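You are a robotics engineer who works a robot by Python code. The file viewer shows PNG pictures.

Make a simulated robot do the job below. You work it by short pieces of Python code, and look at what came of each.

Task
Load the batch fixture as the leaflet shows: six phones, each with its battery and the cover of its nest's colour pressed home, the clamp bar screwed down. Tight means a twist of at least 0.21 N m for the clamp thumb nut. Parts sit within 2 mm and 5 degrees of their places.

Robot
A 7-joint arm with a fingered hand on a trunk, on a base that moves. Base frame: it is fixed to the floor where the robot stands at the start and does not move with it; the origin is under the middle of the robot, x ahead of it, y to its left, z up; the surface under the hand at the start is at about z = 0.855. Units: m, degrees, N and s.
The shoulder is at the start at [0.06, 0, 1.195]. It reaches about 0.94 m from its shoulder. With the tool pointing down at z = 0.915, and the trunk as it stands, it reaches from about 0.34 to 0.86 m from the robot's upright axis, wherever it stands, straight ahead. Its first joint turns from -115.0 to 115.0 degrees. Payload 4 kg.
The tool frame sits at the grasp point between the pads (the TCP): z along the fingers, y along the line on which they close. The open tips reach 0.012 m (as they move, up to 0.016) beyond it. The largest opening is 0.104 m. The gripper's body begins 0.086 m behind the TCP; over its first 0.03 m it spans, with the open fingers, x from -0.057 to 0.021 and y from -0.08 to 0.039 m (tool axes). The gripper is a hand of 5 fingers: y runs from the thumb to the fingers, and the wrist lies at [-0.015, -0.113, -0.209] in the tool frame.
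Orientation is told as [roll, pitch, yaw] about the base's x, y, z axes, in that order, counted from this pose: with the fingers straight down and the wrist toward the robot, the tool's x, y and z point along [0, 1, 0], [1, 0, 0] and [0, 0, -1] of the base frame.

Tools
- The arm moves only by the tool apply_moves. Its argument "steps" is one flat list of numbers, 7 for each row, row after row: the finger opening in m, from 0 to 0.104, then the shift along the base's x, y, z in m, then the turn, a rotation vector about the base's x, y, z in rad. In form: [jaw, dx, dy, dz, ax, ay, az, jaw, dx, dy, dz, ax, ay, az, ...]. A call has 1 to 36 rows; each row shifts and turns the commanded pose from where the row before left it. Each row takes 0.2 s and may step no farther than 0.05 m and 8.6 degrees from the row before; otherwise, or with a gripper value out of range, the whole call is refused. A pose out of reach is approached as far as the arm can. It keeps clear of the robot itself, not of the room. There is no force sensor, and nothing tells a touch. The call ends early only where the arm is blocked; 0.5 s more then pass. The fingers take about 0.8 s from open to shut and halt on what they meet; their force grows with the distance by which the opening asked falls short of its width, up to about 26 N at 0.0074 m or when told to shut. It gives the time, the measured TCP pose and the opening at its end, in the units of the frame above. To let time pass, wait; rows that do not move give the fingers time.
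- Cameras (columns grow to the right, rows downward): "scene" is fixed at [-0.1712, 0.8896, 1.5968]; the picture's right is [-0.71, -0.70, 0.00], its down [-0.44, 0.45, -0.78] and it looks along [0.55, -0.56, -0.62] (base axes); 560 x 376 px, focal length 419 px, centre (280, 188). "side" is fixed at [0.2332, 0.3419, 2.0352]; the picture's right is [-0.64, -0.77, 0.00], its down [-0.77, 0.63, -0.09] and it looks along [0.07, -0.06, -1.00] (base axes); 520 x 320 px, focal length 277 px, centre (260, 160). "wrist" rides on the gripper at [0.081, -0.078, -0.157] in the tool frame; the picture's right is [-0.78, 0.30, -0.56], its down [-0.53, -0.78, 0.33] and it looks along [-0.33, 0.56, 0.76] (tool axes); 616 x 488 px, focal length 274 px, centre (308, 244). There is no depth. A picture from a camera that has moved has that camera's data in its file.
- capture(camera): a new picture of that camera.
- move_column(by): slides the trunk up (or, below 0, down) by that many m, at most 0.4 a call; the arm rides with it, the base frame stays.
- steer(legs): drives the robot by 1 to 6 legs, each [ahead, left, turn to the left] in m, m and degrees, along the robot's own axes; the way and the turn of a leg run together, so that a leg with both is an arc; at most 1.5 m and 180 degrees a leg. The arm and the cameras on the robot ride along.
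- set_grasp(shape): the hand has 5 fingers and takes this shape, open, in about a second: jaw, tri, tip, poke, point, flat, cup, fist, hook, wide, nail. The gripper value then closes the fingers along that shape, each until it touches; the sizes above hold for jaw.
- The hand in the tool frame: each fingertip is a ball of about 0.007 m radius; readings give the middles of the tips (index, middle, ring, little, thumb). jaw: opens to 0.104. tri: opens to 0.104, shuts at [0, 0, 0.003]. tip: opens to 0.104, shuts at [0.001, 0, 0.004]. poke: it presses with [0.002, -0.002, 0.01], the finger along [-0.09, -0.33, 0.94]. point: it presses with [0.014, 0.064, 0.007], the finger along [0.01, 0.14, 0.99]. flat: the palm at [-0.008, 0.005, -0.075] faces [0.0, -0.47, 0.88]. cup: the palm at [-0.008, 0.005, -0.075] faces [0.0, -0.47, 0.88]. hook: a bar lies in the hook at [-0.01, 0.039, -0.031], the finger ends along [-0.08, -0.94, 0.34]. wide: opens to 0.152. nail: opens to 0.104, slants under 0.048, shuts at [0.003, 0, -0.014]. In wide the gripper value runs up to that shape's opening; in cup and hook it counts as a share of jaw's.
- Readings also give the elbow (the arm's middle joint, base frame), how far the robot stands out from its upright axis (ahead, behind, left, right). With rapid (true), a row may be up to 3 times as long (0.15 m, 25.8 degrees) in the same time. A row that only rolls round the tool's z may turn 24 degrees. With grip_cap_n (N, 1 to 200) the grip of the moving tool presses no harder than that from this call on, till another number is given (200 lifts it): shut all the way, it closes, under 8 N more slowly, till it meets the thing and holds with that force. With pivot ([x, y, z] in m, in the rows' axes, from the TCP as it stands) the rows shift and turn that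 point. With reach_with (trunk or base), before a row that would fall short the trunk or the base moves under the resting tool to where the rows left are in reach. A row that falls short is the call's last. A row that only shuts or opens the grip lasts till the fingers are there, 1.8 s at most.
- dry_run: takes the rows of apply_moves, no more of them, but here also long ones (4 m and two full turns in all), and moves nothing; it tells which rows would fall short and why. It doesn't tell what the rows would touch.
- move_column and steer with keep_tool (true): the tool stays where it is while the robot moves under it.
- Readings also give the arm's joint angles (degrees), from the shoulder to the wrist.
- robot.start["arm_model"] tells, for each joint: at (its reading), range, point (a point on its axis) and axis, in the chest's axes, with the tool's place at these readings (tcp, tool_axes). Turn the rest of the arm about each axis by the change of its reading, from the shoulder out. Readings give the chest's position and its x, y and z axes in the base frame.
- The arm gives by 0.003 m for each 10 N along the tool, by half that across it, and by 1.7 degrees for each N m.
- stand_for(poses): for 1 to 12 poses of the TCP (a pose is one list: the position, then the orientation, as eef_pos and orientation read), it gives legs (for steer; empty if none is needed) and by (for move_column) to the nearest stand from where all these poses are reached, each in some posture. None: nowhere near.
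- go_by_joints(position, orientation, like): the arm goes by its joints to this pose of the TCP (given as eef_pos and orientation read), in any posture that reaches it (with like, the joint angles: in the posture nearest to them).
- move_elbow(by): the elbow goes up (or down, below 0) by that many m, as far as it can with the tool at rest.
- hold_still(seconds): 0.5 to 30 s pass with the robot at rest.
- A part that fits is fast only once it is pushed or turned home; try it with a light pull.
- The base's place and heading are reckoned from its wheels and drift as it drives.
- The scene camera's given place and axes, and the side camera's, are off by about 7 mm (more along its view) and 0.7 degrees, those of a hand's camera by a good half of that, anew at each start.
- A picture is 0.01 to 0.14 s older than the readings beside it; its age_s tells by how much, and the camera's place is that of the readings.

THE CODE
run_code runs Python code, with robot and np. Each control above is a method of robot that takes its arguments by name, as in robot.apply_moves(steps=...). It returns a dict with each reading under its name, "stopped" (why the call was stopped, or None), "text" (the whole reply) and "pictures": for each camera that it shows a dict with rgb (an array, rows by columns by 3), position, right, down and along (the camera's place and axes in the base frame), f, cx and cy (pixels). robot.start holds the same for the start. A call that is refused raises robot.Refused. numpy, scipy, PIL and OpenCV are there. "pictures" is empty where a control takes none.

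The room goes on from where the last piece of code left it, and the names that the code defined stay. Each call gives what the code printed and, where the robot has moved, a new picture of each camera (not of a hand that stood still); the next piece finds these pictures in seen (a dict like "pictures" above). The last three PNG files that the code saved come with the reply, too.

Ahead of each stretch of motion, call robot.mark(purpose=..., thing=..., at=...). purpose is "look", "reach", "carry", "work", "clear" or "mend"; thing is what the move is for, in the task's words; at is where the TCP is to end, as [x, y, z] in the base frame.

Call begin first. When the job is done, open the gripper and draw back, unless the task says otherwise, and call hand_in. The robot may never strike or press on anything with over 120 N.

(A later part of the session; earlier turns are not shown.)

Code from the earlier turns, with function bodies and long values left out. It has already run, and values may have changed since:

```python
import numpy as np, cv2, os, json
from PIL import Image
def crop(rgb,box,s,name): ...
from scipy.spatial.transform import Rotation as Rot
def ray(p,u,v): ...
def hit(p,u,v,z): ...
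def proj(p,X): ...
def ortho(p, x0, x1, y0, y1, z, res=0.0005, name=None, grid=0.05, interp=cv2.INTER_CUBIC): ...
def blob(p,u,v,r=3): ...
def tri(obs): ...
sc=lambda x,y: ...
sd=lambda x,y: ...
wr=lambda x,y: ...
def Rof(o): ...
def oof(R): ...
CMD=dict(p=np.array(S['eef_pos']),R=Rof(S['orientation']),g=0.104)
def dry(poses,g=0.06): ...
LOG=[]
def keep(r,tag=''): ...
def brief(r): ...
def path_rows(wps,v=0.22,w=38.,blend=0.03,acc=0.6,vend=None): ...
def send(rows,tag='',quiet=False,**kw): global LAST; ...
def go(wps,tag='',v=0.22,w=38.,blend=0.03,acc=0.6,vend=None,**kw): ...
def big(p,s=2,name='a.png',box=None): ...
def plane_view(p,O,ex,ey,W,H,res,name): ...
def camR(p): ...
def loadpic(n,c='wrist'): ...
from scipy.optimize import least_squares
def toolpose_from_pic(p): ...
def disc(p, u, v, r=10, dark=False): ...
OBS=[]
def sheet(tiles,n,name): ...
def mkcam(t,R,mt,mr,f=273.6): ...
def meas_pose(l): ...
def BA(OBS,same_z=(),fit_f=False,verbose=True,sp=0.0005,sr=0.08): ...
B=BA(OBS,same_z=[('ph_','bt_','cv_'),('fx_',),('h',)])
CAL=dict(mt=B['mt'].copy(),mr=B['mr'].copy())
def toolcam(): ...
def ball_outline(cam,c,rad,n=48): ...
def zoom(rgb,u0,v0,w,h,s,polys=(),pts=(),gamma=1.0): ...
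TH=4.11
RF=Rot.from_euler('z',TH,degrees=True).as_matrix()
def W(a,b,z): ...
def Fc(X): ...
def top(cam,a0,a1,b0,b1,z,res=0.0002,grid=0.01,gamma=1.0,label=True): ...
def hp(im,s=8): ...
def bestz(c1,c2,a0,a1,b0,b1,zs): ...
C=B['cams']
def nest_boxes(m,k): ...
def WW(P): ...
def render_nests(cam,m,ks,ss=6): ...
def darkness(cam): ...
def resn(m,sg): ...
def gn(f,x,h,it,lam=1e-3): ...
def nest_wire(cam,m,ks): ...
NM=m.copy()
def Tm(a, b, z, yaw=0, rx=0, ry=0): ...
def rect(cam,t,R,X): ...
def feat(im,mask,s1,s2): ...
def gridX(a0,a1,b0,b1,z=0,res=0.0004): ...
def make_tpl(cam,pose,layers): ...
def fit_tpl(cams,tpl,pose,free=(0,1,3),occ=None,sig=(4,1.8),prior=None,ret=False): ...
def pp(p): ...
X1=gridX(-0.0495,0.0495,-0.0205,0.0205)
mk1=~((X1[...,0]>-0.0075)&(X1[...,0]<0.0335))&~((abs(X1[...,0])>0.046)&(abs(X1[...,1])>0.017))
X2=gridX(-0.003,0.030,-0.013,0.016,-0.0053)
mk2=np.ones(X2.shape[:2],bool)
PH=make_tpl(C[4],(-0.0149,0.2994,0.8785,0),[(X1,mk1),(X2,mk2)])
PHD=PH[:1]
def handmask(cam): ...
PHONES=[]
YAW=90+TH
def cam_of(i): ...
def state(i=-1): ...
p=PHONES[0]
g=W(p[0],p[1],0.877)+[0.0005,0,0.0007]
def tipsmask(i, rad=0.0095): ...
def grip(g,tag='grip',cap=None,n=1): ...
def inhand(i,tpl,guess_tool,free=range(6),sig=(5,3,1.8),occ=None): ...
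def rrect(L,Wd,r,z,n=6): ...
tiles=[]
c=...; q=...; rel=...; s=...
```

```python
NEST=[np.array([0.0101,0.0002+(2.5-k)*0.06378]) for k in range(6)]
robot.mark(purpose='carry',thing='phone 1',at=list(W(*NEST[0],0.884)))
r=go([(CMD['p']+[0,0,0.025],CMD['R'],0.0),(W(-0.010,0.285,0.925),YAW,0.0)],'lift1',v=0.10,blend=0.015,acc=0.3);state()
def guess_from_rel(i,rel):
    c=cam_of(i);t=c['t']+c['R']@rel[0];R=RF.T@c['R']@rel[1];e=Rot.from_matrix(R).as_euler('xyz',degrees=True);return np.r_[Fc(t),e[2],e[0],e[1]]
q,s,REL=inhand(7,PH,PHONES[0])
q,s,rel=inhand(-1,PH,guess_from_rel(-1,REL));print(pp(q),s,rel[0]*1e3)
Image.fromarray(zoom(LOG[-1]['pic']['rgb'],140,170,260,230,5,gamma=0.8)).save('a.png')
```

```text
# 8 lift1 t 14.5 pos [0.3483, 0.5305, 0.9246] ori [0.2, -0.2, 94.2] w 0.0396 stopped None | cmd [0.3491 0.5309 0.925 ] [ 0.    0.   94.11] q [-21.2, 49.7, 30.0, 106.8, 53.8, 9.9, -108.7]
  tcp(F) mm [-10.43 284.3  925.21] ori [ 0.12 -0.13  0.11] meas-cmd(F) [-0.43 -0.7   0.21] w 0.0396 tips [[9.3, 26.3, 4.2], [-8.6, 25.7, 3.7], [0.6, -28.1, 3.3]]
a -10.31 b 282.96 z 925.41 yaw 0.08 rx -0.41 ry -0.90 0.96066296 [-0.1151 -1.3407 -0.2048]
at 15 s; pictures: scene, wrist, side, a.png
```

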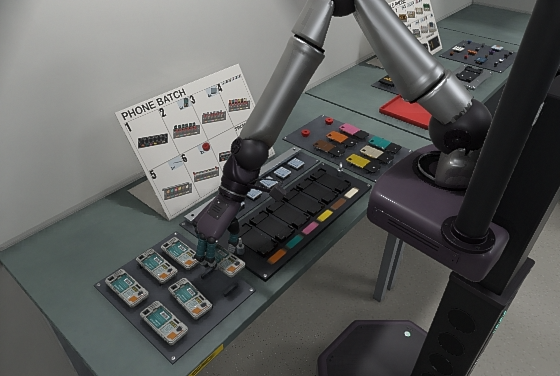

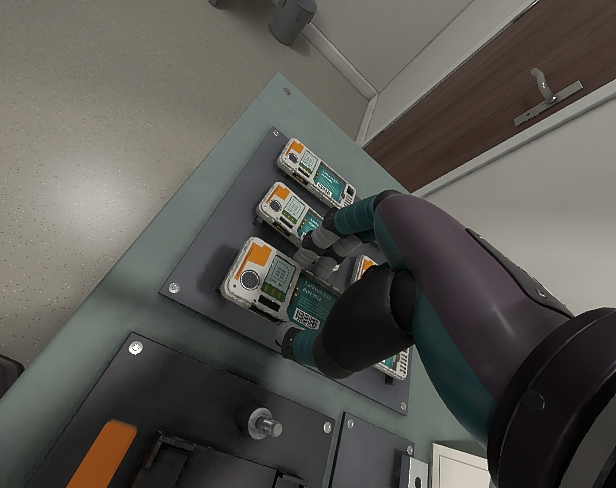

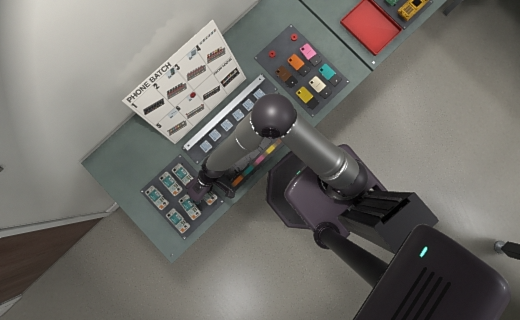

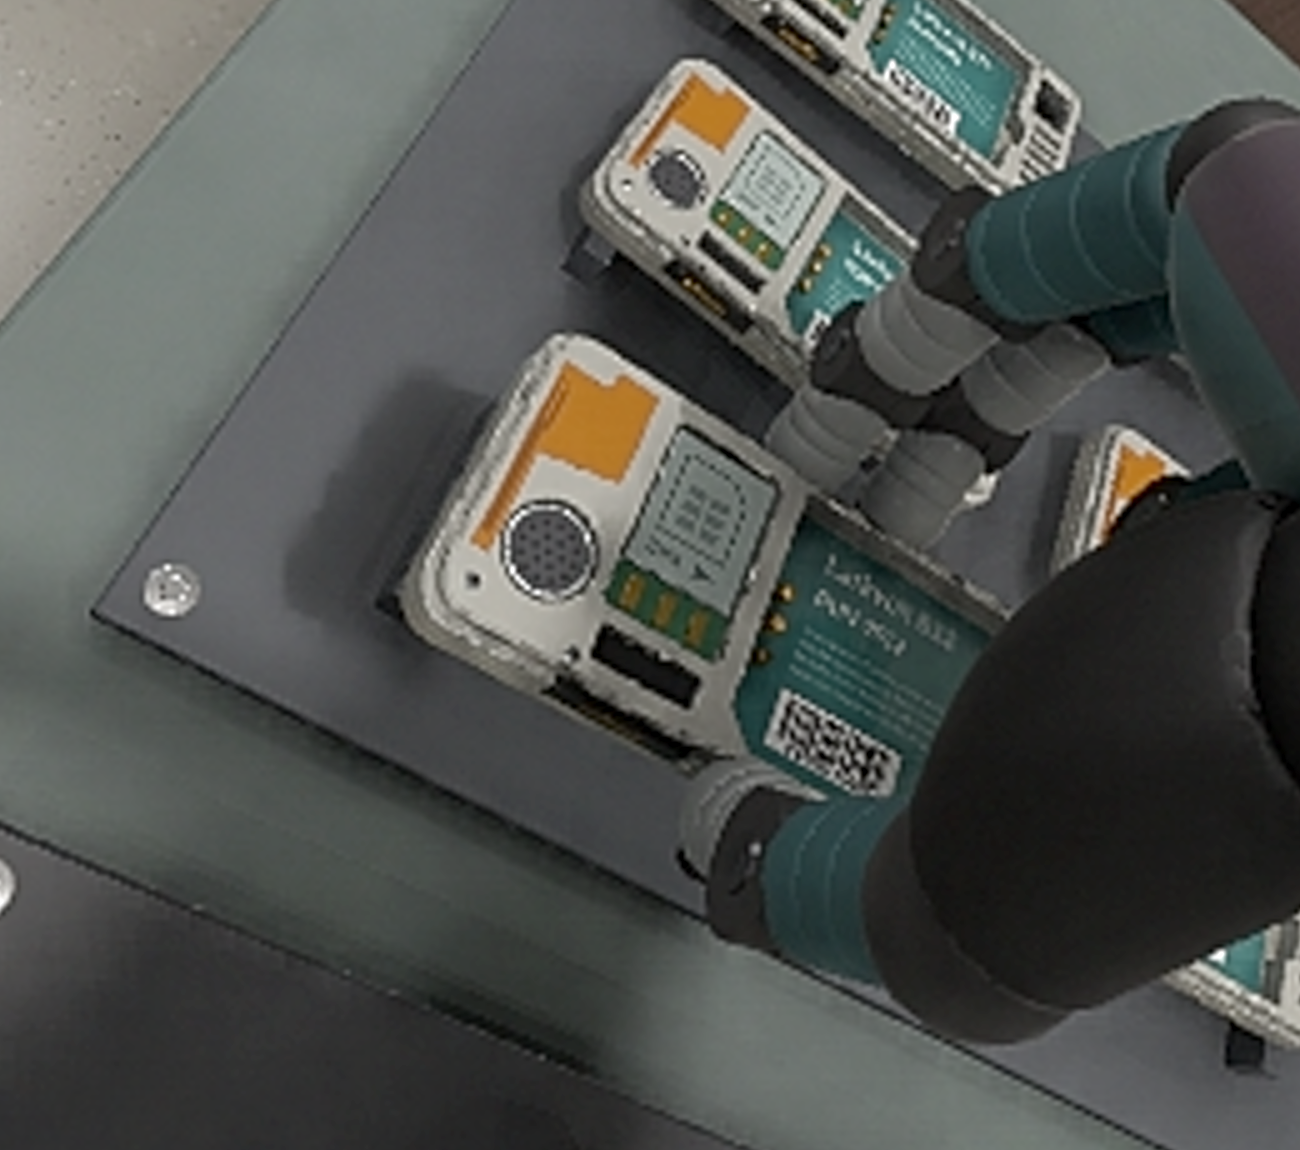

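```python
tc=toolcam()
def onx(u,v,x):
    d=ray(tc,u,v);o=tc['position'];return (o+d*(x-o[0])/d[0])*1e3
for nm,(u,v) in dict(DIP=(307,240.4),PIP=(328,218.6),thumbIP=(290.4,341)).items():
    print(nm,[onx(u,v,x).round(1) for x in ((0.013,0.015,0.017) if nm!='thumbIP' else (0.007,0.010,0.013))])
print('stud top',Fc(tri([(C[4],(60+1287/7,375+260/7)),(C[2],(559/3,405/3))])[0]),'washer',Fc(tri([(C[4],(60+1183/7,375+232/7)),(C[2],(55+1005/8,145+50/8))])[0]))
c=cam_of(8)
for z in (0.88,0.885,0.89):print(z,Fc(hit(C[4],60+1183/7,375+232/7,z)))
for z in (0.905,0.91,0.915):print(z,Fc(hit(C[4],60+1287/7,375+260/7,z)))
s_=robot.capture(camera='scene')['pictures']['scene']
crop(s_['rgb'],(175,200,275,290),10,'a.png')
Image.fromarray(zoom(c['rgb'],265,180,150,200,7,gamma=0.6)).save('b.png')
```

```text
DIP [array([13. , 40.2, -0.5]), array([15. , 36.7, -5.1]), array([17. , 33.3, -9.7])]
PIP [array([ 13. ,  51.2, -21.6]), array([ 15. ,  47.4, -25.6]), array([ 17. ,  43.7, -29.5])]
thumbIP [array([  7. , -36.3, -15.9]), array([ 10. , -37.9, -21.6]), array([ 13. , -39.6, -27.3])]
stud top [0.0095 0.2077 0.9099] washer [0.0097 0.2072 0.8853]
0.88 [0.0117 0.2072 0.88  ]
0.885 [0.0097 0.2072 0.885 ]
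0.89 [0.0078 0.2071 0.89  ]
0.905 [0.0115 0.2077 0.905 ]
0.91 [0.0093 0.2077 0.91  ]
0.915 [0.0071 0.2076 0.915 ]
at 15 s; pictures: a.png, b.png
```

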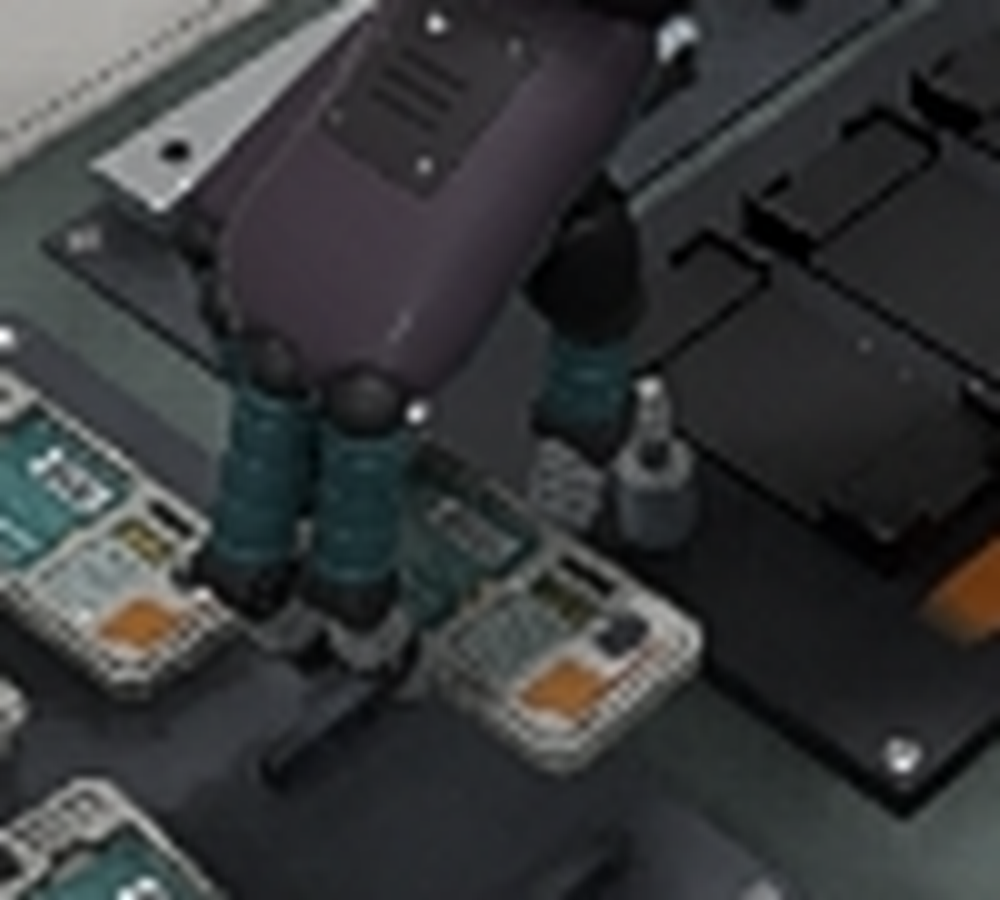

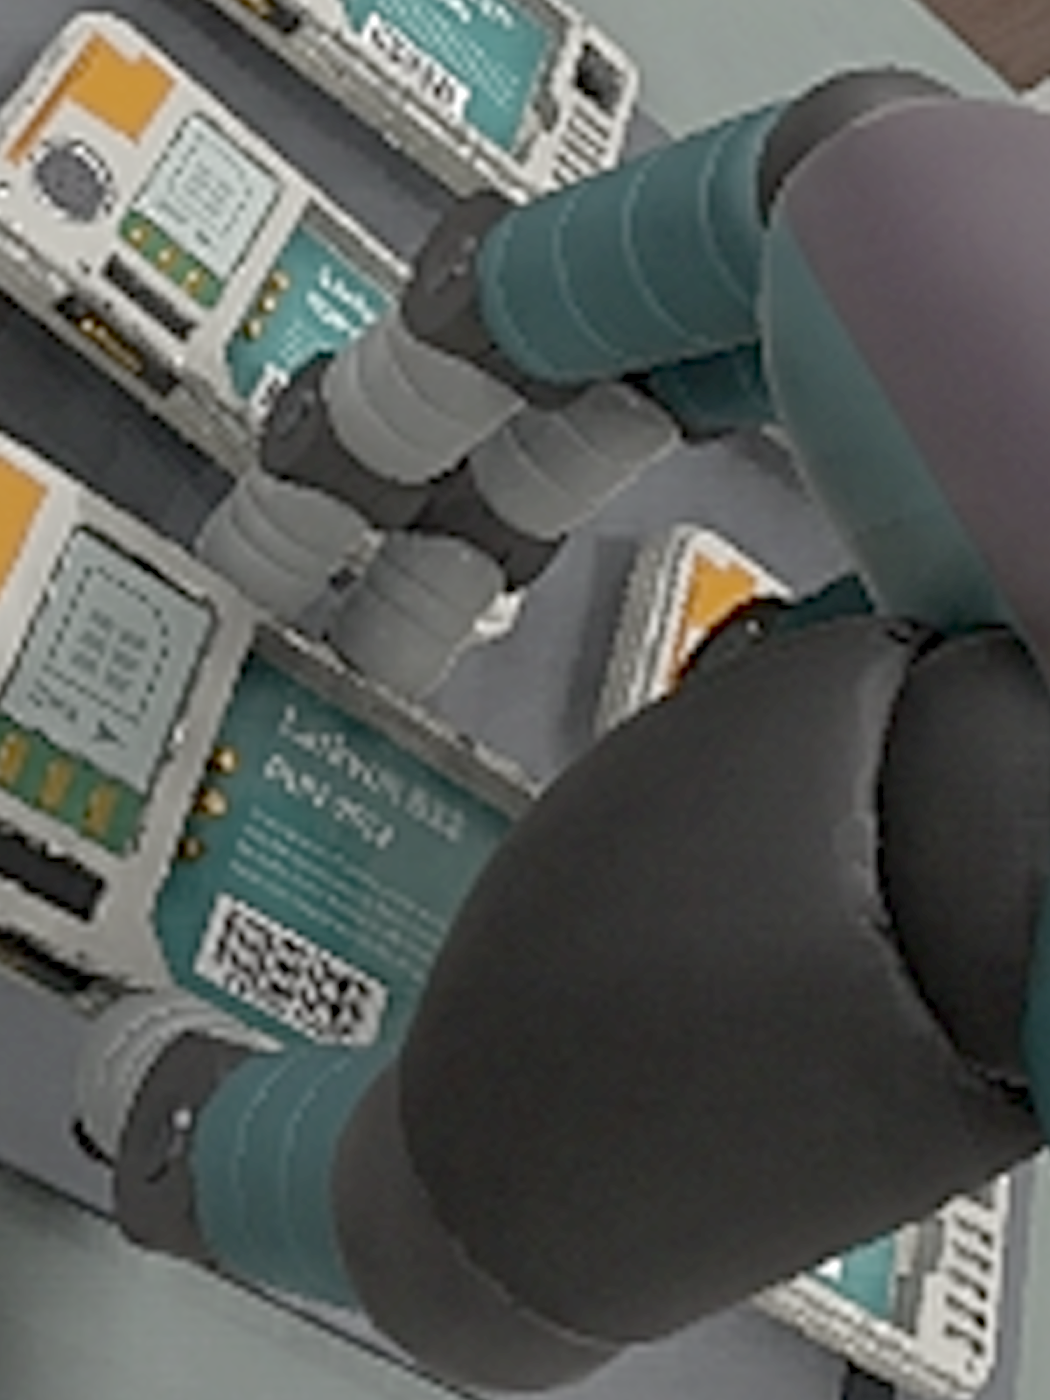

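```python
def tool_for(rel,a,b,z,yaw=0,rx=0,ry=0):
    t,R=Tm(a,b,z,yaw,rx,ry);Rt=R@rel[1].T;return t-Rt@rel[0],Rt
REL=rel
k=4;t,R=tool_for(REL,*NEST[k],0.896)
robot.mark(purpose='carry',thing='phone 1',at=list(t-[0,0,0.011]))
r=go([(W(0.0,0.22,0.932),YAW,0.0),(t+[0,0,0.03]+RF@[0,0.01,0],R,0.0),(t,R,0.0)],'over nest4',v=0.2,blend=0.025,acc=0.4,vend=0.15);state()
q,s,rel=inhand(-1,PH,guess_from_rel(-1,REL));print(pp(q),s,rel[0]*1e3)
c=cam_of(-1)
Image.fromarray(zoom(c['rgb'],40,60,400,428,3.5,nest_wire(c,NM,range(6)),gamma=0.6)).save('a.png')
```

```text
# 9 over nest4 t 18.4 pos [0.3954, 0.1532, 0.8954] ori [1.4, -0.5, 94.1] w 0.0353 stopped None | cmd [0.3962 0.1542 0.8958] [ 1.02 -0.54 94.15] q [31.5, 48.2, 20.2, 117.2, 34.4, 36.4, -140.9]
  tcp(F) mm [  9.61 -94.46 894.58] ori [ 1.37 -0.54 -0.  ] meas-cmd(F) [-0.37 -0.33 -1.23] w 0.0353 tips [[9.5, 25.1, 4.2], [-9.1, 24.5, 4.1], [0.7, -26.6, 3.5]]
a 9.65 b -96.09 z 894.21 yaw -1.03 rx -0.11 ry -0.04 0.9585887 [-0.042  -1.6352  0.3503]
at 18 s; pictures: scene, wrist, side, a.png
```

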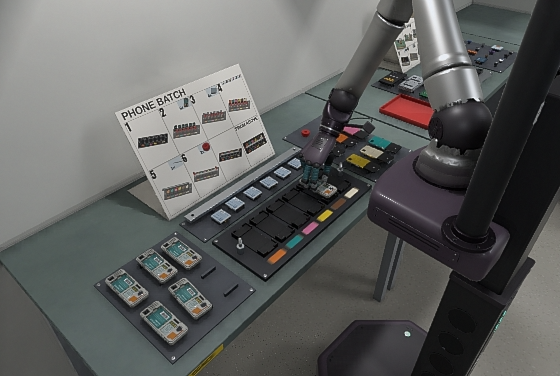

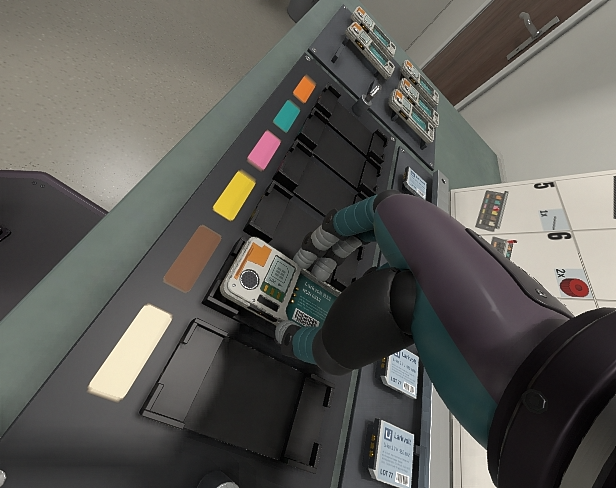

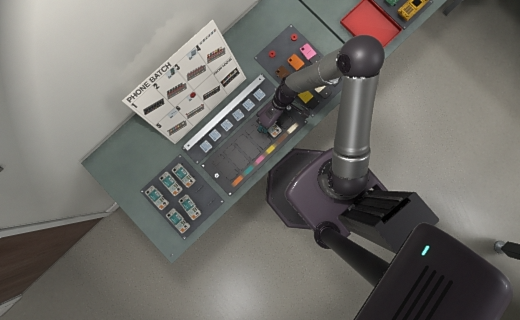

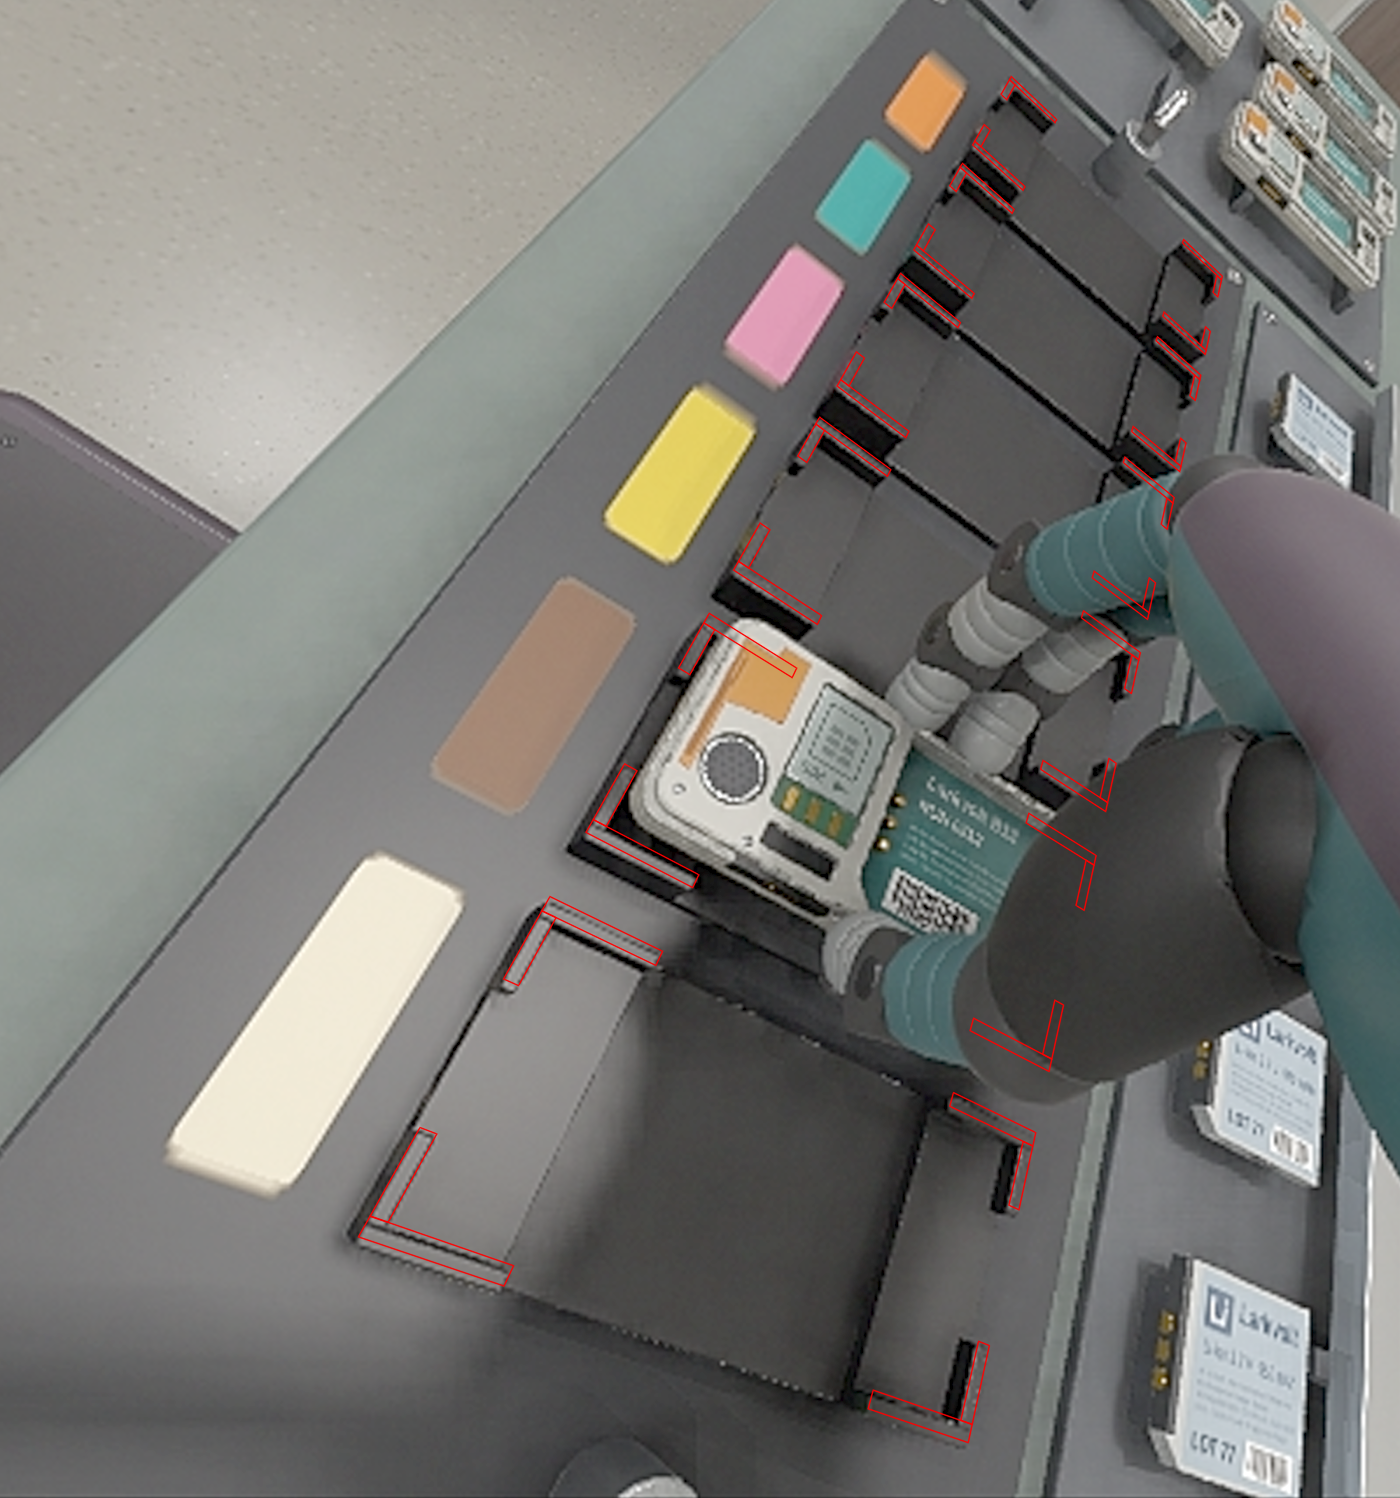

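```python
from scipy.ndimage import map_coordinates
def sample(cam,X):
    uv=proj(cam,X);return np.stack([map_coordinates(cam['rgb'][...,ch].astype(float),[uv[...,1]-.5,uv[...,0]-.5],order=1,mode='nearest') for ch in range(3)],-1),uv
def visible(cam,X,occ,mg=2):
    uv=proj(cam,X);ok=(uv[...,0]>mg)&(uv[...,0]<616-mg)&(uv[...,1]>mg)&(uv[...,1]<488-mg)&(((X-cam['position'])@cam['along'])>0.02)
    if occ is not None: ok&=~occ[np.clip(uv[...,1],0,487).astype(int),np.clip(uv[...,0],0,615).astype(int)]
    return ok
ZPL=0.8643
def label_obs(cam,k,occ,a=-0.0635):
    b=(2.5-k)*0.06378
    for it in range(2):
        X=WW(gridX(-0.0135,0.0135,-0.031,0.031,0,0.0003)+[a,b,ZPL])
        if not visible(cam,X,occ).all():return None
        im,_=sample(cam,X);G=gridX(-0.0135,0.0135,-0.031,0.031,0,0.0003)
        inner=(abs(G[...,0])<0.005)&(abs(G[...,1])<0.018);outer=(abs(G[...,0])>0.0115)|(abs(G[...,1])>0.0295)
        fg=np.median(im[inner],0);bg=np.median(im[outer],0);d=fg-bg
        if k<5:d=d-d.mean()
        al=np.clip(((im-bg)@d/((fg-bg)@d)-0.5)*3+0.5,0,1)
        a+=(al*G[...,0]).sum()/al.sum();b+=(al*G[...,1]).sum()/al.sum()
    return tuple(proj(cam,W(a,b,ZPL)))
def circle_obs(cam,X0,rad,occ,sign=1,search=0.0025,ret=False):
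    ang=np.linspace(0,2*np.pi,40,endpoint=False);U=np.stack([np.cos(ang),np.sin(ang),0*ang],1)
    if not visible(cam,X0+U*(rad+0.002),occ).all():return None
    px=np.linalg.norm(X0-cam['position'])/273.6;dr=max(0.0004,0.7*px)
    def score(D,rr):
        P=X0+D[:,None,:];gi=sample(cam,P+U*(rr-dr))[0].mean(-1);go_=sample(cam,P+U*(rr+dr))[0].mean(-1)
        return np.clip(sign*np.log((gi+15)/(go_+15)),-0.1,0.45).mean(1)
    g=np.arange(-search,search+1e-9,0.00025);D=np.array([[x,y,0] for x in g for y in g]);sc=score(D,rad);d=D[sc.argmax()]
    if sc.max()<0.12:return None
    rs=np.arange(rad-2.2*dr,rad+2.2*dr,dr/6)
    for it in range(2):
        I=np.log(sample(cam,X0+d+U[:,None,:]*rs[None,:,None])[0].mean(-1)+40);gr=np.clip(-sign*np.gradient(I,axis=1),0,None)**3
        re=(gr*rs).sum(1)/(gr.sum(1)+1e-12);A=np.c_[U[:,:2],np.ones(40)];w=np.ones(40)
        for _ in range(5):
            x=np.linalg.lstsq(A*w[:,None],re*w,rcond=None)[0];w=1/np.sqrt(1+((re-A@x)/(0.25*dr))**2)
        d=d+[x[0],x[1],0]
    return (X0+d,x[2]) if ret else tuple(proj(cam,X0+d))
for i,k in((4,'fx_nl'),(4,'ph_nr'),(4,'fx_fl'),(2,'fx_nl'),(0,'fx_nr')):
    o=circle_obs(C[i],B['X'][k],0.0042,None,ret=True);print(i,k,None if o is None else ((o[0]-B['X'][k])*1e3,o[1]))
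def partmask(i,q,L=0.108,Wd=0.05,h=0.014):
    c=cam_of(i);t,R=Tm(*q);P=np.vstack([rrect(L,Wd,.005,0.002),rrect(L,Wd,.005,-h)]);m_=np.zeros((488,616),np.uint8)
    cv2.fillConvexPoly(m_,cv2.convexHull(proj(c,t+P@R.T).astype(np.int32)),1);return m_>0
MAP={k:v.copy() for k,v in B['X'].items()}
def auto_obs(i,occ=None,cam=None):
    c=cam or cam_of(i);occ=tipsmask(i) if occ is None else (occ|tipsmask(i));out=[]
    for k in range(6):
        o=label_obs(c,k,occ)
        if o: out.append((i,'L%d'%k,*o))
    for k,X in MAP.items():
        if k[0] in 'hL' or np.linalg.norm(X-c['position'])>0.42:continue
        o=circle_obs(c,X,0.0042,occ)
        if o: out.append((i,k,*o))
    return out
Q9=q.copy()
new=[]
for i in (0,1,2,4,5):new+=[o for o in auto_obs(i,cam=C[i]) if o[1][0]=='L']
for i in (6,8,9):new+=auto_obs(i,partmask(i,guess_from_rel(i,REL)))
print([(o[0],o[1]) for o in new])
OBS2=OBS+new
B=BA(OBS2,same_z=[('ph_','bt_','cv_'),('fx_',),('h',),('L',)])
for o,e in zip(OBS2,B['e']):
    if np.abs(e).max()>0.4:print(o[:2],e)
for k,v in B['X'].items():print(k,Fc(v)*1e3)
```

```text
4 fx_nl (array([-0.0786,  0.0919,  0.    ]), np.float64(0.0038960396067074013))
4 ph_nr (array([0.0916, 0.1308, 0.    ]), np.float64(0.0038433709280225508))
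4 fx_fl (array([0.0695, 0.1582, 0.    ]), np.float64(0.004066296973178678))
2 fx_nl (array([0.0846, 0.2936, 0.    ]), np.float64(0.003926838989085938))
0 fx_nr (array([ 0.0687, -0.2351,  0.    ]), np.float64(0.003800917786011288))
[(2, 'L0'), (2, 'L1'), (6, 'bt_nl'), (6, 'fx_fl'), (6, 'fx_nl'), (6, 'ph_nl'), (6, 'ph_nr'), (8, 'bt_fl'), (8, 'bt_nl'), (8, 'fx_fl'), (8, 'fx_nl'), (8, 'ph_fr'), (8, 'ph_nl'), (8, 'ph_nr'), (9, 'L0'), (9, 'L1'), (9, 'L2'), (9, 'L3'), (9, 'L4'), (9, 'L5')]
rms px 0.09459617533120175 mount mm [-0.434   1.0735  0.1051] +- [1.3522 1.0732 2.9934] deg [ 0.0385  0.5515 -0.1184] +- [0.0997 0.1084 0.1169] f 273.60000443051104
0 true-cmd [ 0.06 -0.27 -0.05] true-eef [ 0.06 -0.27 -0.05] true-pic [ 0.6   0.17 -0.35] rot [-0.   -0.04 -0.03]
1 true-cmd [ 1.47 -0.17 -0.55] true-eef [-0.43 -0.27 -0.05] true-pic [-0.36  0.19 -0.25] rot [0.02 0.03 0.04]
2 true-cmd [-0.44 -0.25 -0.21] true-eef [-0.24  0.65 -0.71] true-pic [ 0.06 -0.94 -0.07] rot [-0.03 -0.01  0.  ]
4 true-cmd [-0.61  0.47 -1.15] true-eef [0.59 0.07 0.15] true-pic [0.54 0.37 0.46] rot [ 0.03 -0.04 -0.03]
5 true-cmd [-0.22  0.57 -0.6 ] true-eef [-0.22  0.57 -0.6 ] true-pic [-0.91  0.62  1.12] rot [ 0.01 -0.   -0.03]
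6 true-cmd [-0.43  0.3  -0.59] true-eef [-0.74 -0.48  0.11] true-pic [0.45 0.24 1.31] rot [ 0.01 -0.01  0.  ]
8 true-cmd [-0.56 -0.58 -0.31] true-eef [ 0.24 -0.18  0.09] true-pic [-0.61  0.48 -1.12] rot [-0.04 -0.    0.02]
9 true-cmd [-0.36 -0.37 -1.19] true-eef [ 0.45  0.61 -0.78] true-pic [-0.47 -0.64  0.86] rot [0.01 0.   0.  ]
L0 [-62.9188 159.8822 864.1138]
L1 [-63.0127  95.6606 864.1181]
L2 [-63.0397  32.1228 864.1159]
L3 [-63.1022 -32.0317 864.1159]
L4 [-63.2    -95.6967 864.1159]
L5 [ -63.2016 -159.4871  864.1159]
bt_fl [198.3714 231.7755 857.0035]
bt_fr [ 197.2118 -231.9723  857.0031]
bt_nl [113.7901 231.8402 857.013 ]
bt_nr [ 113.6311 -231.5638  856.9966]
cv_fl [ 272.3993 -268.1102  857.0063]
cv_fr [ 272.2123 -482.416   857.0039]
cv_nl [ -81.1755 -267.6714  857.0037]
cv_nr [ -81.4404 -482.1307  857.0035]
fx_fl [ 83.0887 221.8188 863.9509]
fx_fr [  82.6889 -221.7829  863.957 ]
fx_nl [-81.0157 221.8144 863.9574]
fx_nr [ -81.2649 -221.7561  863.9551]
hL [186.4283 208.2412 877.091 ]
hR [ 185.9394 -207.9462  877.0928]
ph_fr [183.2145 267.8111 856.9962]
ph_nl [-81.5396 481.3259 857.003 ]
ph_nr [-81.15   267.7948 857.0032]
at 18 s; pictures: none, as the robot has not moved
```

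```python
CAL=dict(mt=B['mt'].copy(),mr=B['mr'].copy());C=B['cams']
old_center=hit(C[4],*proj(cam_old4:=None or dict(C[4]),W(0,0,0.87)),0.87) if False else None
X=B['X'];fo=np.mean([X[k] for k in X if k.startswith('fx_')],0);d=(X['fx_fl']+X['fx_nl']-X['fx_fr']-X['fx_nr'])
TH=float(np.degrees(np.arctan2(-d[0],d[1])));FO=np.array([fo[0],fo[1],0]);RF=Rot.from_euler('z',TH,degrees=True).as_matrix();YAW=90+TH
print(FO,TH);MAP={k:v.copy() for k,v in X.items()};ZPL=0.8641
for i in C: C[i]['t'],C[i]['R']=B['tp'][i]
occ9=partmask(9,Q9)|tipsmask(9)
use={2:[0,1,2,3],1:[1,2,3,4,5],0:[4,5],9:[0,1,2,3,4,5]};masks={}
for i,ks in use.items():
    mk=render_nests(C[i],NM,ks)>0.05;masks[i]=cv2.dilate(mk.astype(np.uint8),np.ones((7,7)))>0
masks[9]&=~(cv2.dilate(occ9.astype(np.uint8),np.ones((7,7)))>0)
Dk={i:darkness(C[i]) for i in use}
m=gn(lambda x:resn(x,0.9),NM,0.00015,5);print(m*1e3);NM=m.copy()
# phone template again, in the refined frame
q,s=fit_tpl(C[4],PHD,(-0.0149,0.2998,0.8779,0),free=(0,1,3));print(pp(q),s)
zs=np.arange(0.874,0.882,0.0001)
for reg in [(-0.062,-0.048,0.285,0.318),(0.021,0.032,0.285,0.316)]: print(bestz(C[2],C[4],*reg,zs))
print(bestz(C[6],C[2],-0.062,-0.048,0.285,0.318,zs),bestz(C[6],C[4],-0.062,-0.048,0.285,0.318,zs))
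Image.fromarray(np.hstack([top(C[4],-0.075,0.045,0.27,0.33,0.8779,0.0001,0.005,0.8),top(C[6],-0.075,0.045,0.27,0.33,0.8779,0.0001,0.005,0.8)])).save('b.png')
Image.fromarray(zoom(C[9]['rgb'],125,200,230,280,5.5,nest_wire(C[9],NM,range(6)),gamma=0.6)).save('a.png')
```

```text
[0.3804 0.2474 0.    ] 4.068089679040003
[ 10.0428   0.283   63.9221  52.1339  23.1478   2.7677 864.0837 867.0789 871.1731 877.0532  32.9355  11.169 ]
a -14.95 b 300.14 z 877.90 yaw -0.01 rx 0.00 ry 0.00 0.9976836
(np.float64(0.8777), 0.61)
(np.float64(0.8782), 0.86)
(np.float64(0.8781), 0.56) (np.float64(0.8779), 0.77)
at 18 s; pictures: b.png, a.png
```

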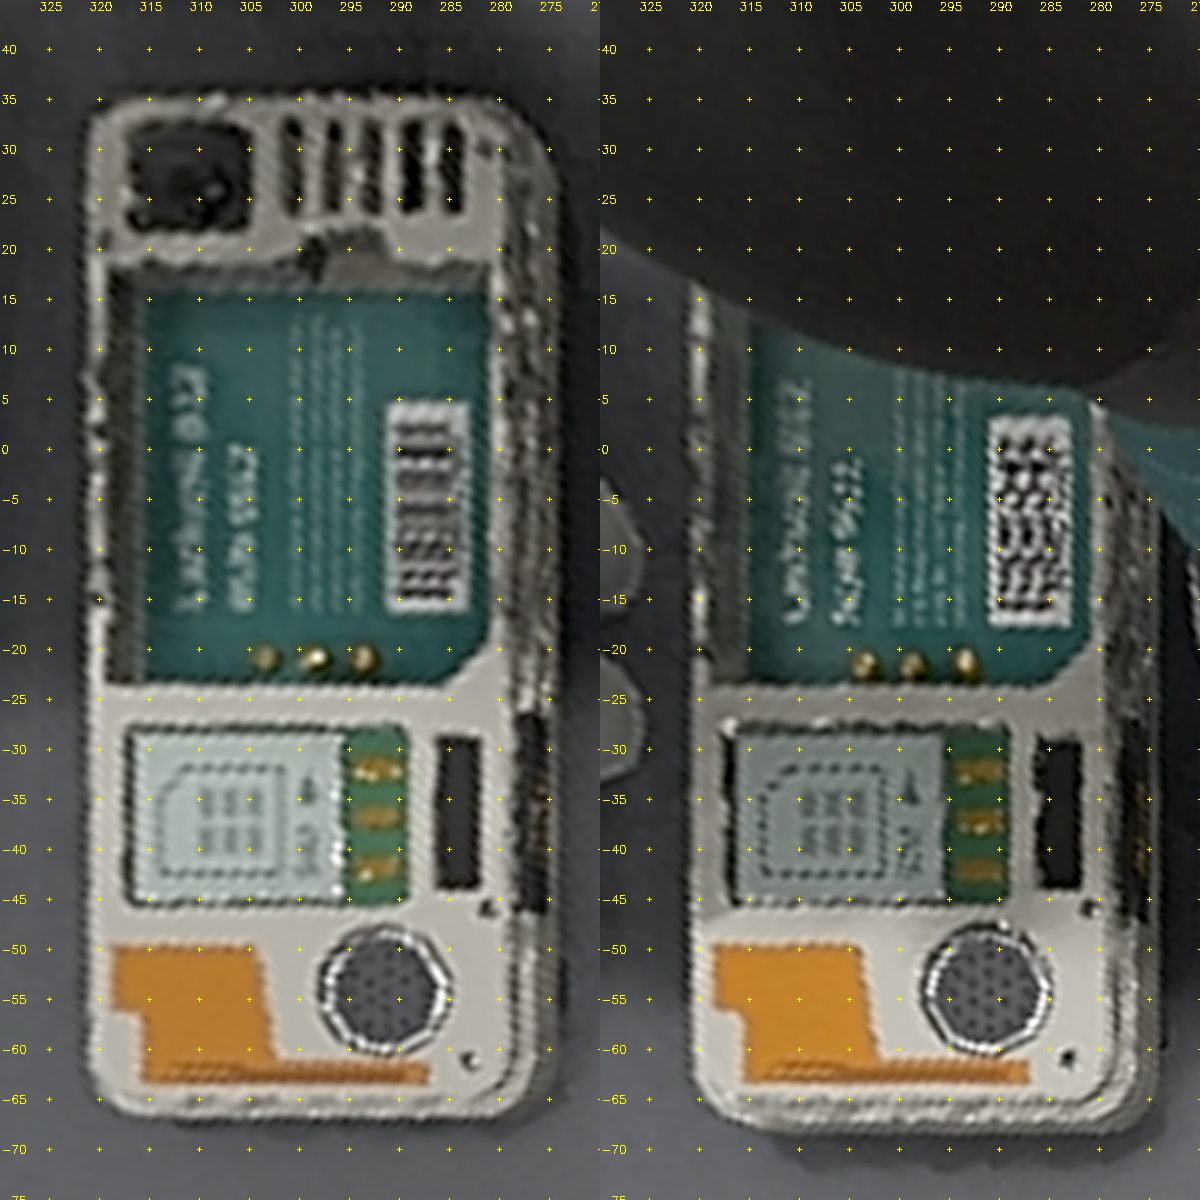

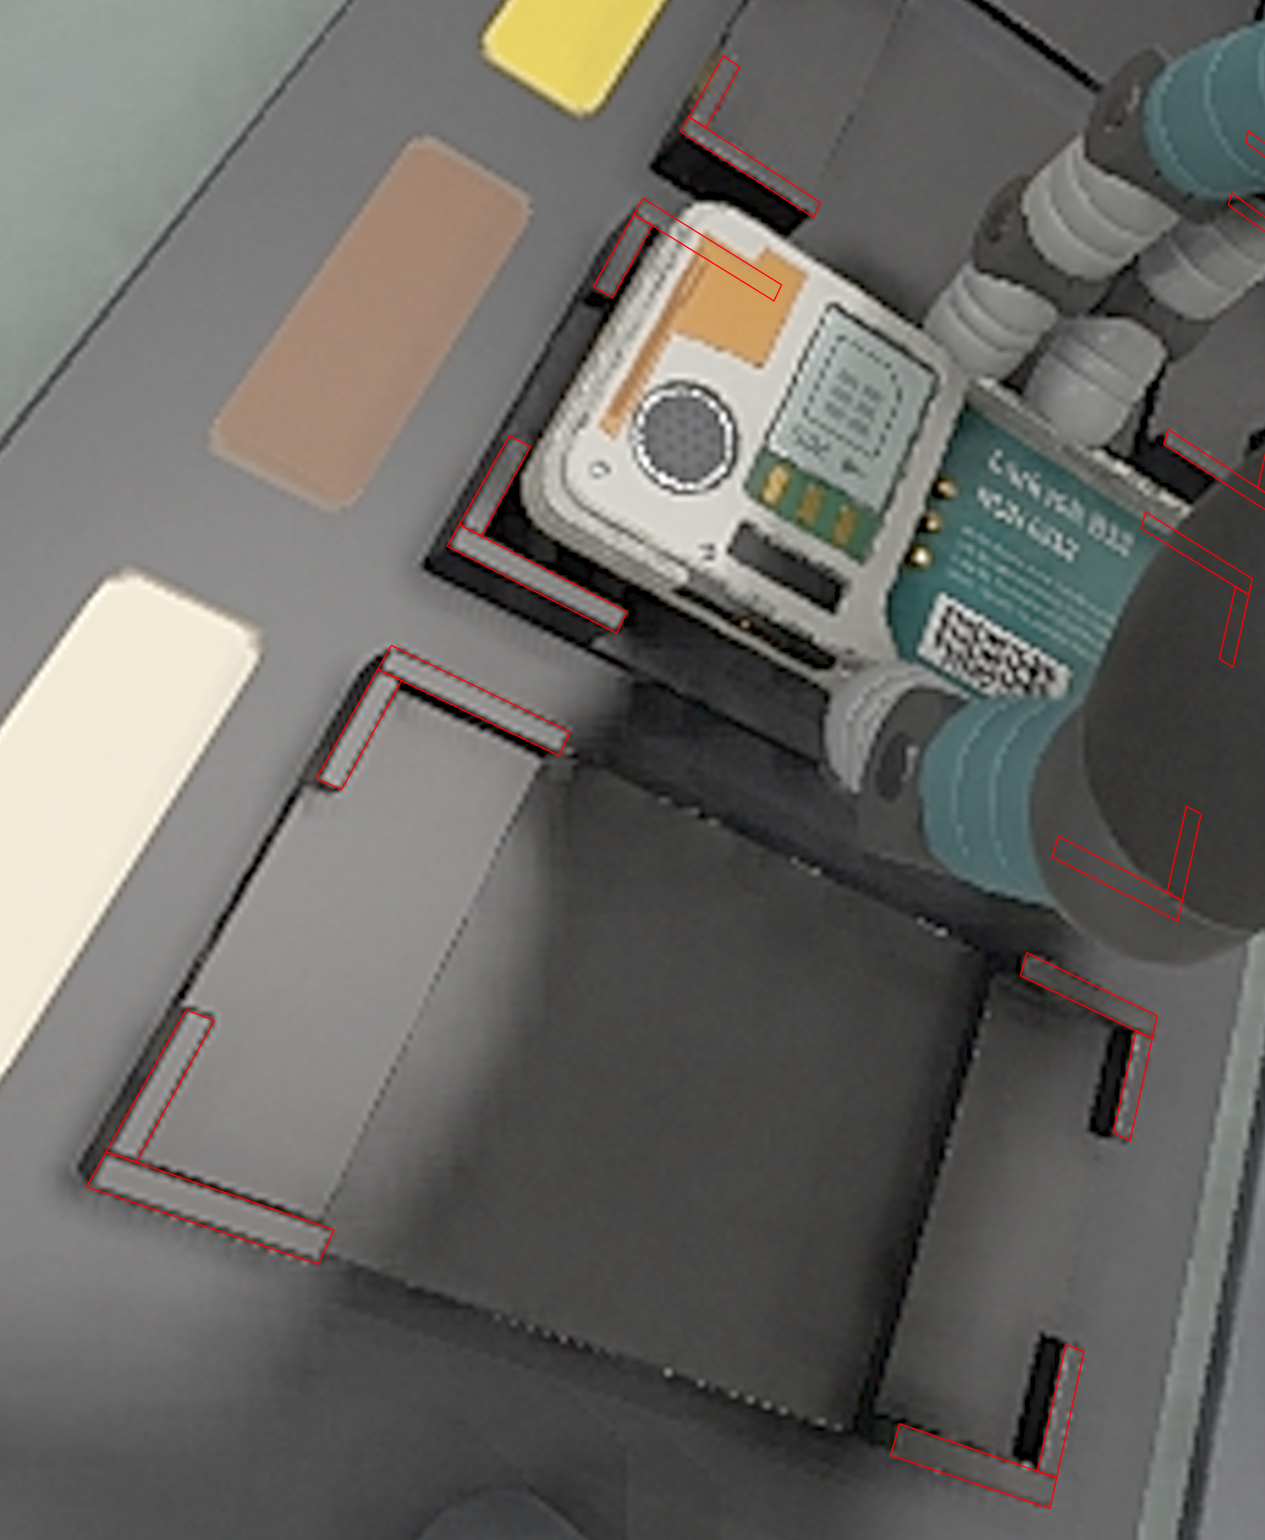

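```python
PH=make_tpl(C[4],(-0.0149,0.3002,0.8779,0),[(X1,mk1),(X2,mk2)]);PHD=PH[:1]
NEST=[np.array([0.01003,0.00015+(2.5-k)*0.06392]) for k in range(6)]
LOC={}
def localize(i,occ=None,verbose=True):
    i=i%len(LOG);t0,R0_=meas_pose(LOG[i]);c=cam_of(i)
    for it in range(2):
        ob=auto_obs(i,occ,cam=c)
        if not ob: print('no landmarks');break
        Xs=np.array([MAP[o[1]] for o in ob]);uv=np.array([o[2:] for o in ob])
        def mk(x): return t0+x[:3],Rot.from_rotvec(x[3:]).as_matrix()@R0_
        def f(x): return np.r_[(proj(mkcam(*mk(x),CAL['mt'],CAL['mr']),Xs)-uv).ravel()/0.15,x[:3]/0.0005,x[3:]/np.radians(0.05)]
        s=least_squares(f,np.zeros(6),x_scale=1e-3,loss='cauchy',f_scale=2.5);t,R=mk(s.x)
        c=mkcam(t,R,CAL['mt'],CAL['mr']);c['rgb']=LOG[i]['pic']['rgb'];c['t']=t;c['R']=R
    if verbose and ob: print('  loc',i,[o[1] for o in ob],'rms %.2f'%(np.sqrt((s.fun[:-6]**2).mean())*.15),'shift(F)',((s.x[:3]@RF)*1e3).round(2),np.degrees(s.x[3:]).round(2),'true-cmd(F)',(((c['t']-LOG[i]['cmd_p'])@RF)*1e3).round(2))
    LOC[i]=c;return c
def held(i,tpl,rel0,dims=(0.108,0.05,0.014),free=range(6),loc=True,sig=(5,3,1.8)):
    g=guess_from_rel(i,rel0);c=localize(i,partmask(i,g,*dims)) if loc else cam_of(i)
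    q,s=fit_tpl(c,tpl,g,free=free,occ=tipsmask(i),sig=sig);t,R=Tm(*q);rel=(c['R'].T@(t-c['t']),c['R'].T@R)
    print('  part',pp(q),'score %.2f'%s,'rel',(rel[0]*1e3).round(2));return q,rel,c
q,REL,c=held(9,PH,rel);print(NEST[4])
q2,_,_=held(9,PHD,rel)
print(pp(fit_tpl(C[6],PH,(-0.0149,0.3002,0.8779,0),free=range(6),occ=tipsmask(6))[0]))
print(pp(fit_tpl(C[6],PHD,(-0.0149,0.3002,0.8779,0),free=range(6),occ=tipsmask(6))[0]))
```

```text
loc 9 ['L0', 'L1', 'L2', 'L3', 'L4', 'L5'] rms 0.04 shift(F) [-0.01 -0.02  0.05] [0.01 0.   0.  ] true-cmd(F) [-0.38 -0.35 -1.18]
  part a 9.63 b -95.50 z 893.84 yaw -0.97 rx -0.09 ry 0.12 score 0.96 rel [-0.85 -1.01  0.76]
[ 0.01   -0.0957]
  loc 9 ['L0', 'L1', 'L2', 'L3', 'L4', 'L5'] rms 0.04 shift(F) [-0.01 -0.02  0.05] [0.01 0.   0.  ] true-cmd(F) [-0.38 -0.35 -1.18]
  part a 9.51 b -95.68 z 893.86 yaw -0.95 rx -0.70 ry 0.87 score 0.96 rel [-0.73 -1.2   0.74]
a -14.69 b 300.25 z 877.51 yaw -0.00 rx 0.19 ry -0.10
a -14.63 b 300.33 z 877.41 yaw -0.04 rx 0.34 ry -0.33
at 18 s; pictures: none, as the robot has not moved
```

```python
def steer_part(q,target,g=None,tag='',v=0.04,level=1.0,pre=None,acc=0.12,**kw):
    """move the commanded pose by the rigid motion that takes the part from q to target (a,b,z,yaw)"""
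    t0,Ra=Tm(*q);tg=list(target)+[q[4]*(1-level),q[5]*(1-level)];t1,Rb=Tm(*tg);D=Rb@Ra.T
    p=t1+D@(CMD['p']-t0);R=D@CMD['R'];g=CMD['g'] if g is None else g
    wps=[(p,R,g)] if pre is None else [(p+[0,0,pre],R,g),(p,R,g)]
    r=go(wps,tag,v=v,acc=acc,blend=0.002,**kw);return r
BIAS=np.array([0.0002,0.0001])
r=steer_part(q,(*(NEST[4]+BIAS),0.8892,0),level=0,tag='aim nest4');state()
q,REL,c=held(-1,PH,REL)
Image.fromarray(zoom(c['rgb'],185,215,170,170,7,nest_wire(c,NM,range(6)),gamma=0.6)).save('a.png')
```

```text
# 10 aim nest4 t 19.2 pos [0.3967, 0.1547, 0.8909] ori [1.3, -0.6, 95.2] w 0.0353 stopped None | cmd [0.3968 0.1541 0.8912] [ 1.02 -0.54 95.12] q [31.1, 49.1, 20.1, 116.6, 33.8, 36.5, -141.2]
  tcp(F) mm [  9.77 -93.99 890.32] ori [ 1.28 -0.59  1.12] meas-cmd(F) [ 0.01  0.29 -0.84] w 0.0353 tips [[9.5, 25.1, 4.2], [-9.1, 24.5, 4.1], [0.7, -26.6, 3.5]]
  loc 10 ['L0', 'L1', 'L2', 'L3', 'L4', 'L5'] rms 0.05 shift(F) [-0.07  0.36  0.37] [ 0.04  0.01 -0.04] true-cmd(F) [-0.06  0.65 -0.47]
  part a 10.54 b -94.59 z 889.87 yaw 0.14 rx -0.06 ry 0.17 score 0.96 rel [-0.85 -0.97  0.8 ]
at 19 s; pictures: scene, wrist, side, a.png
```

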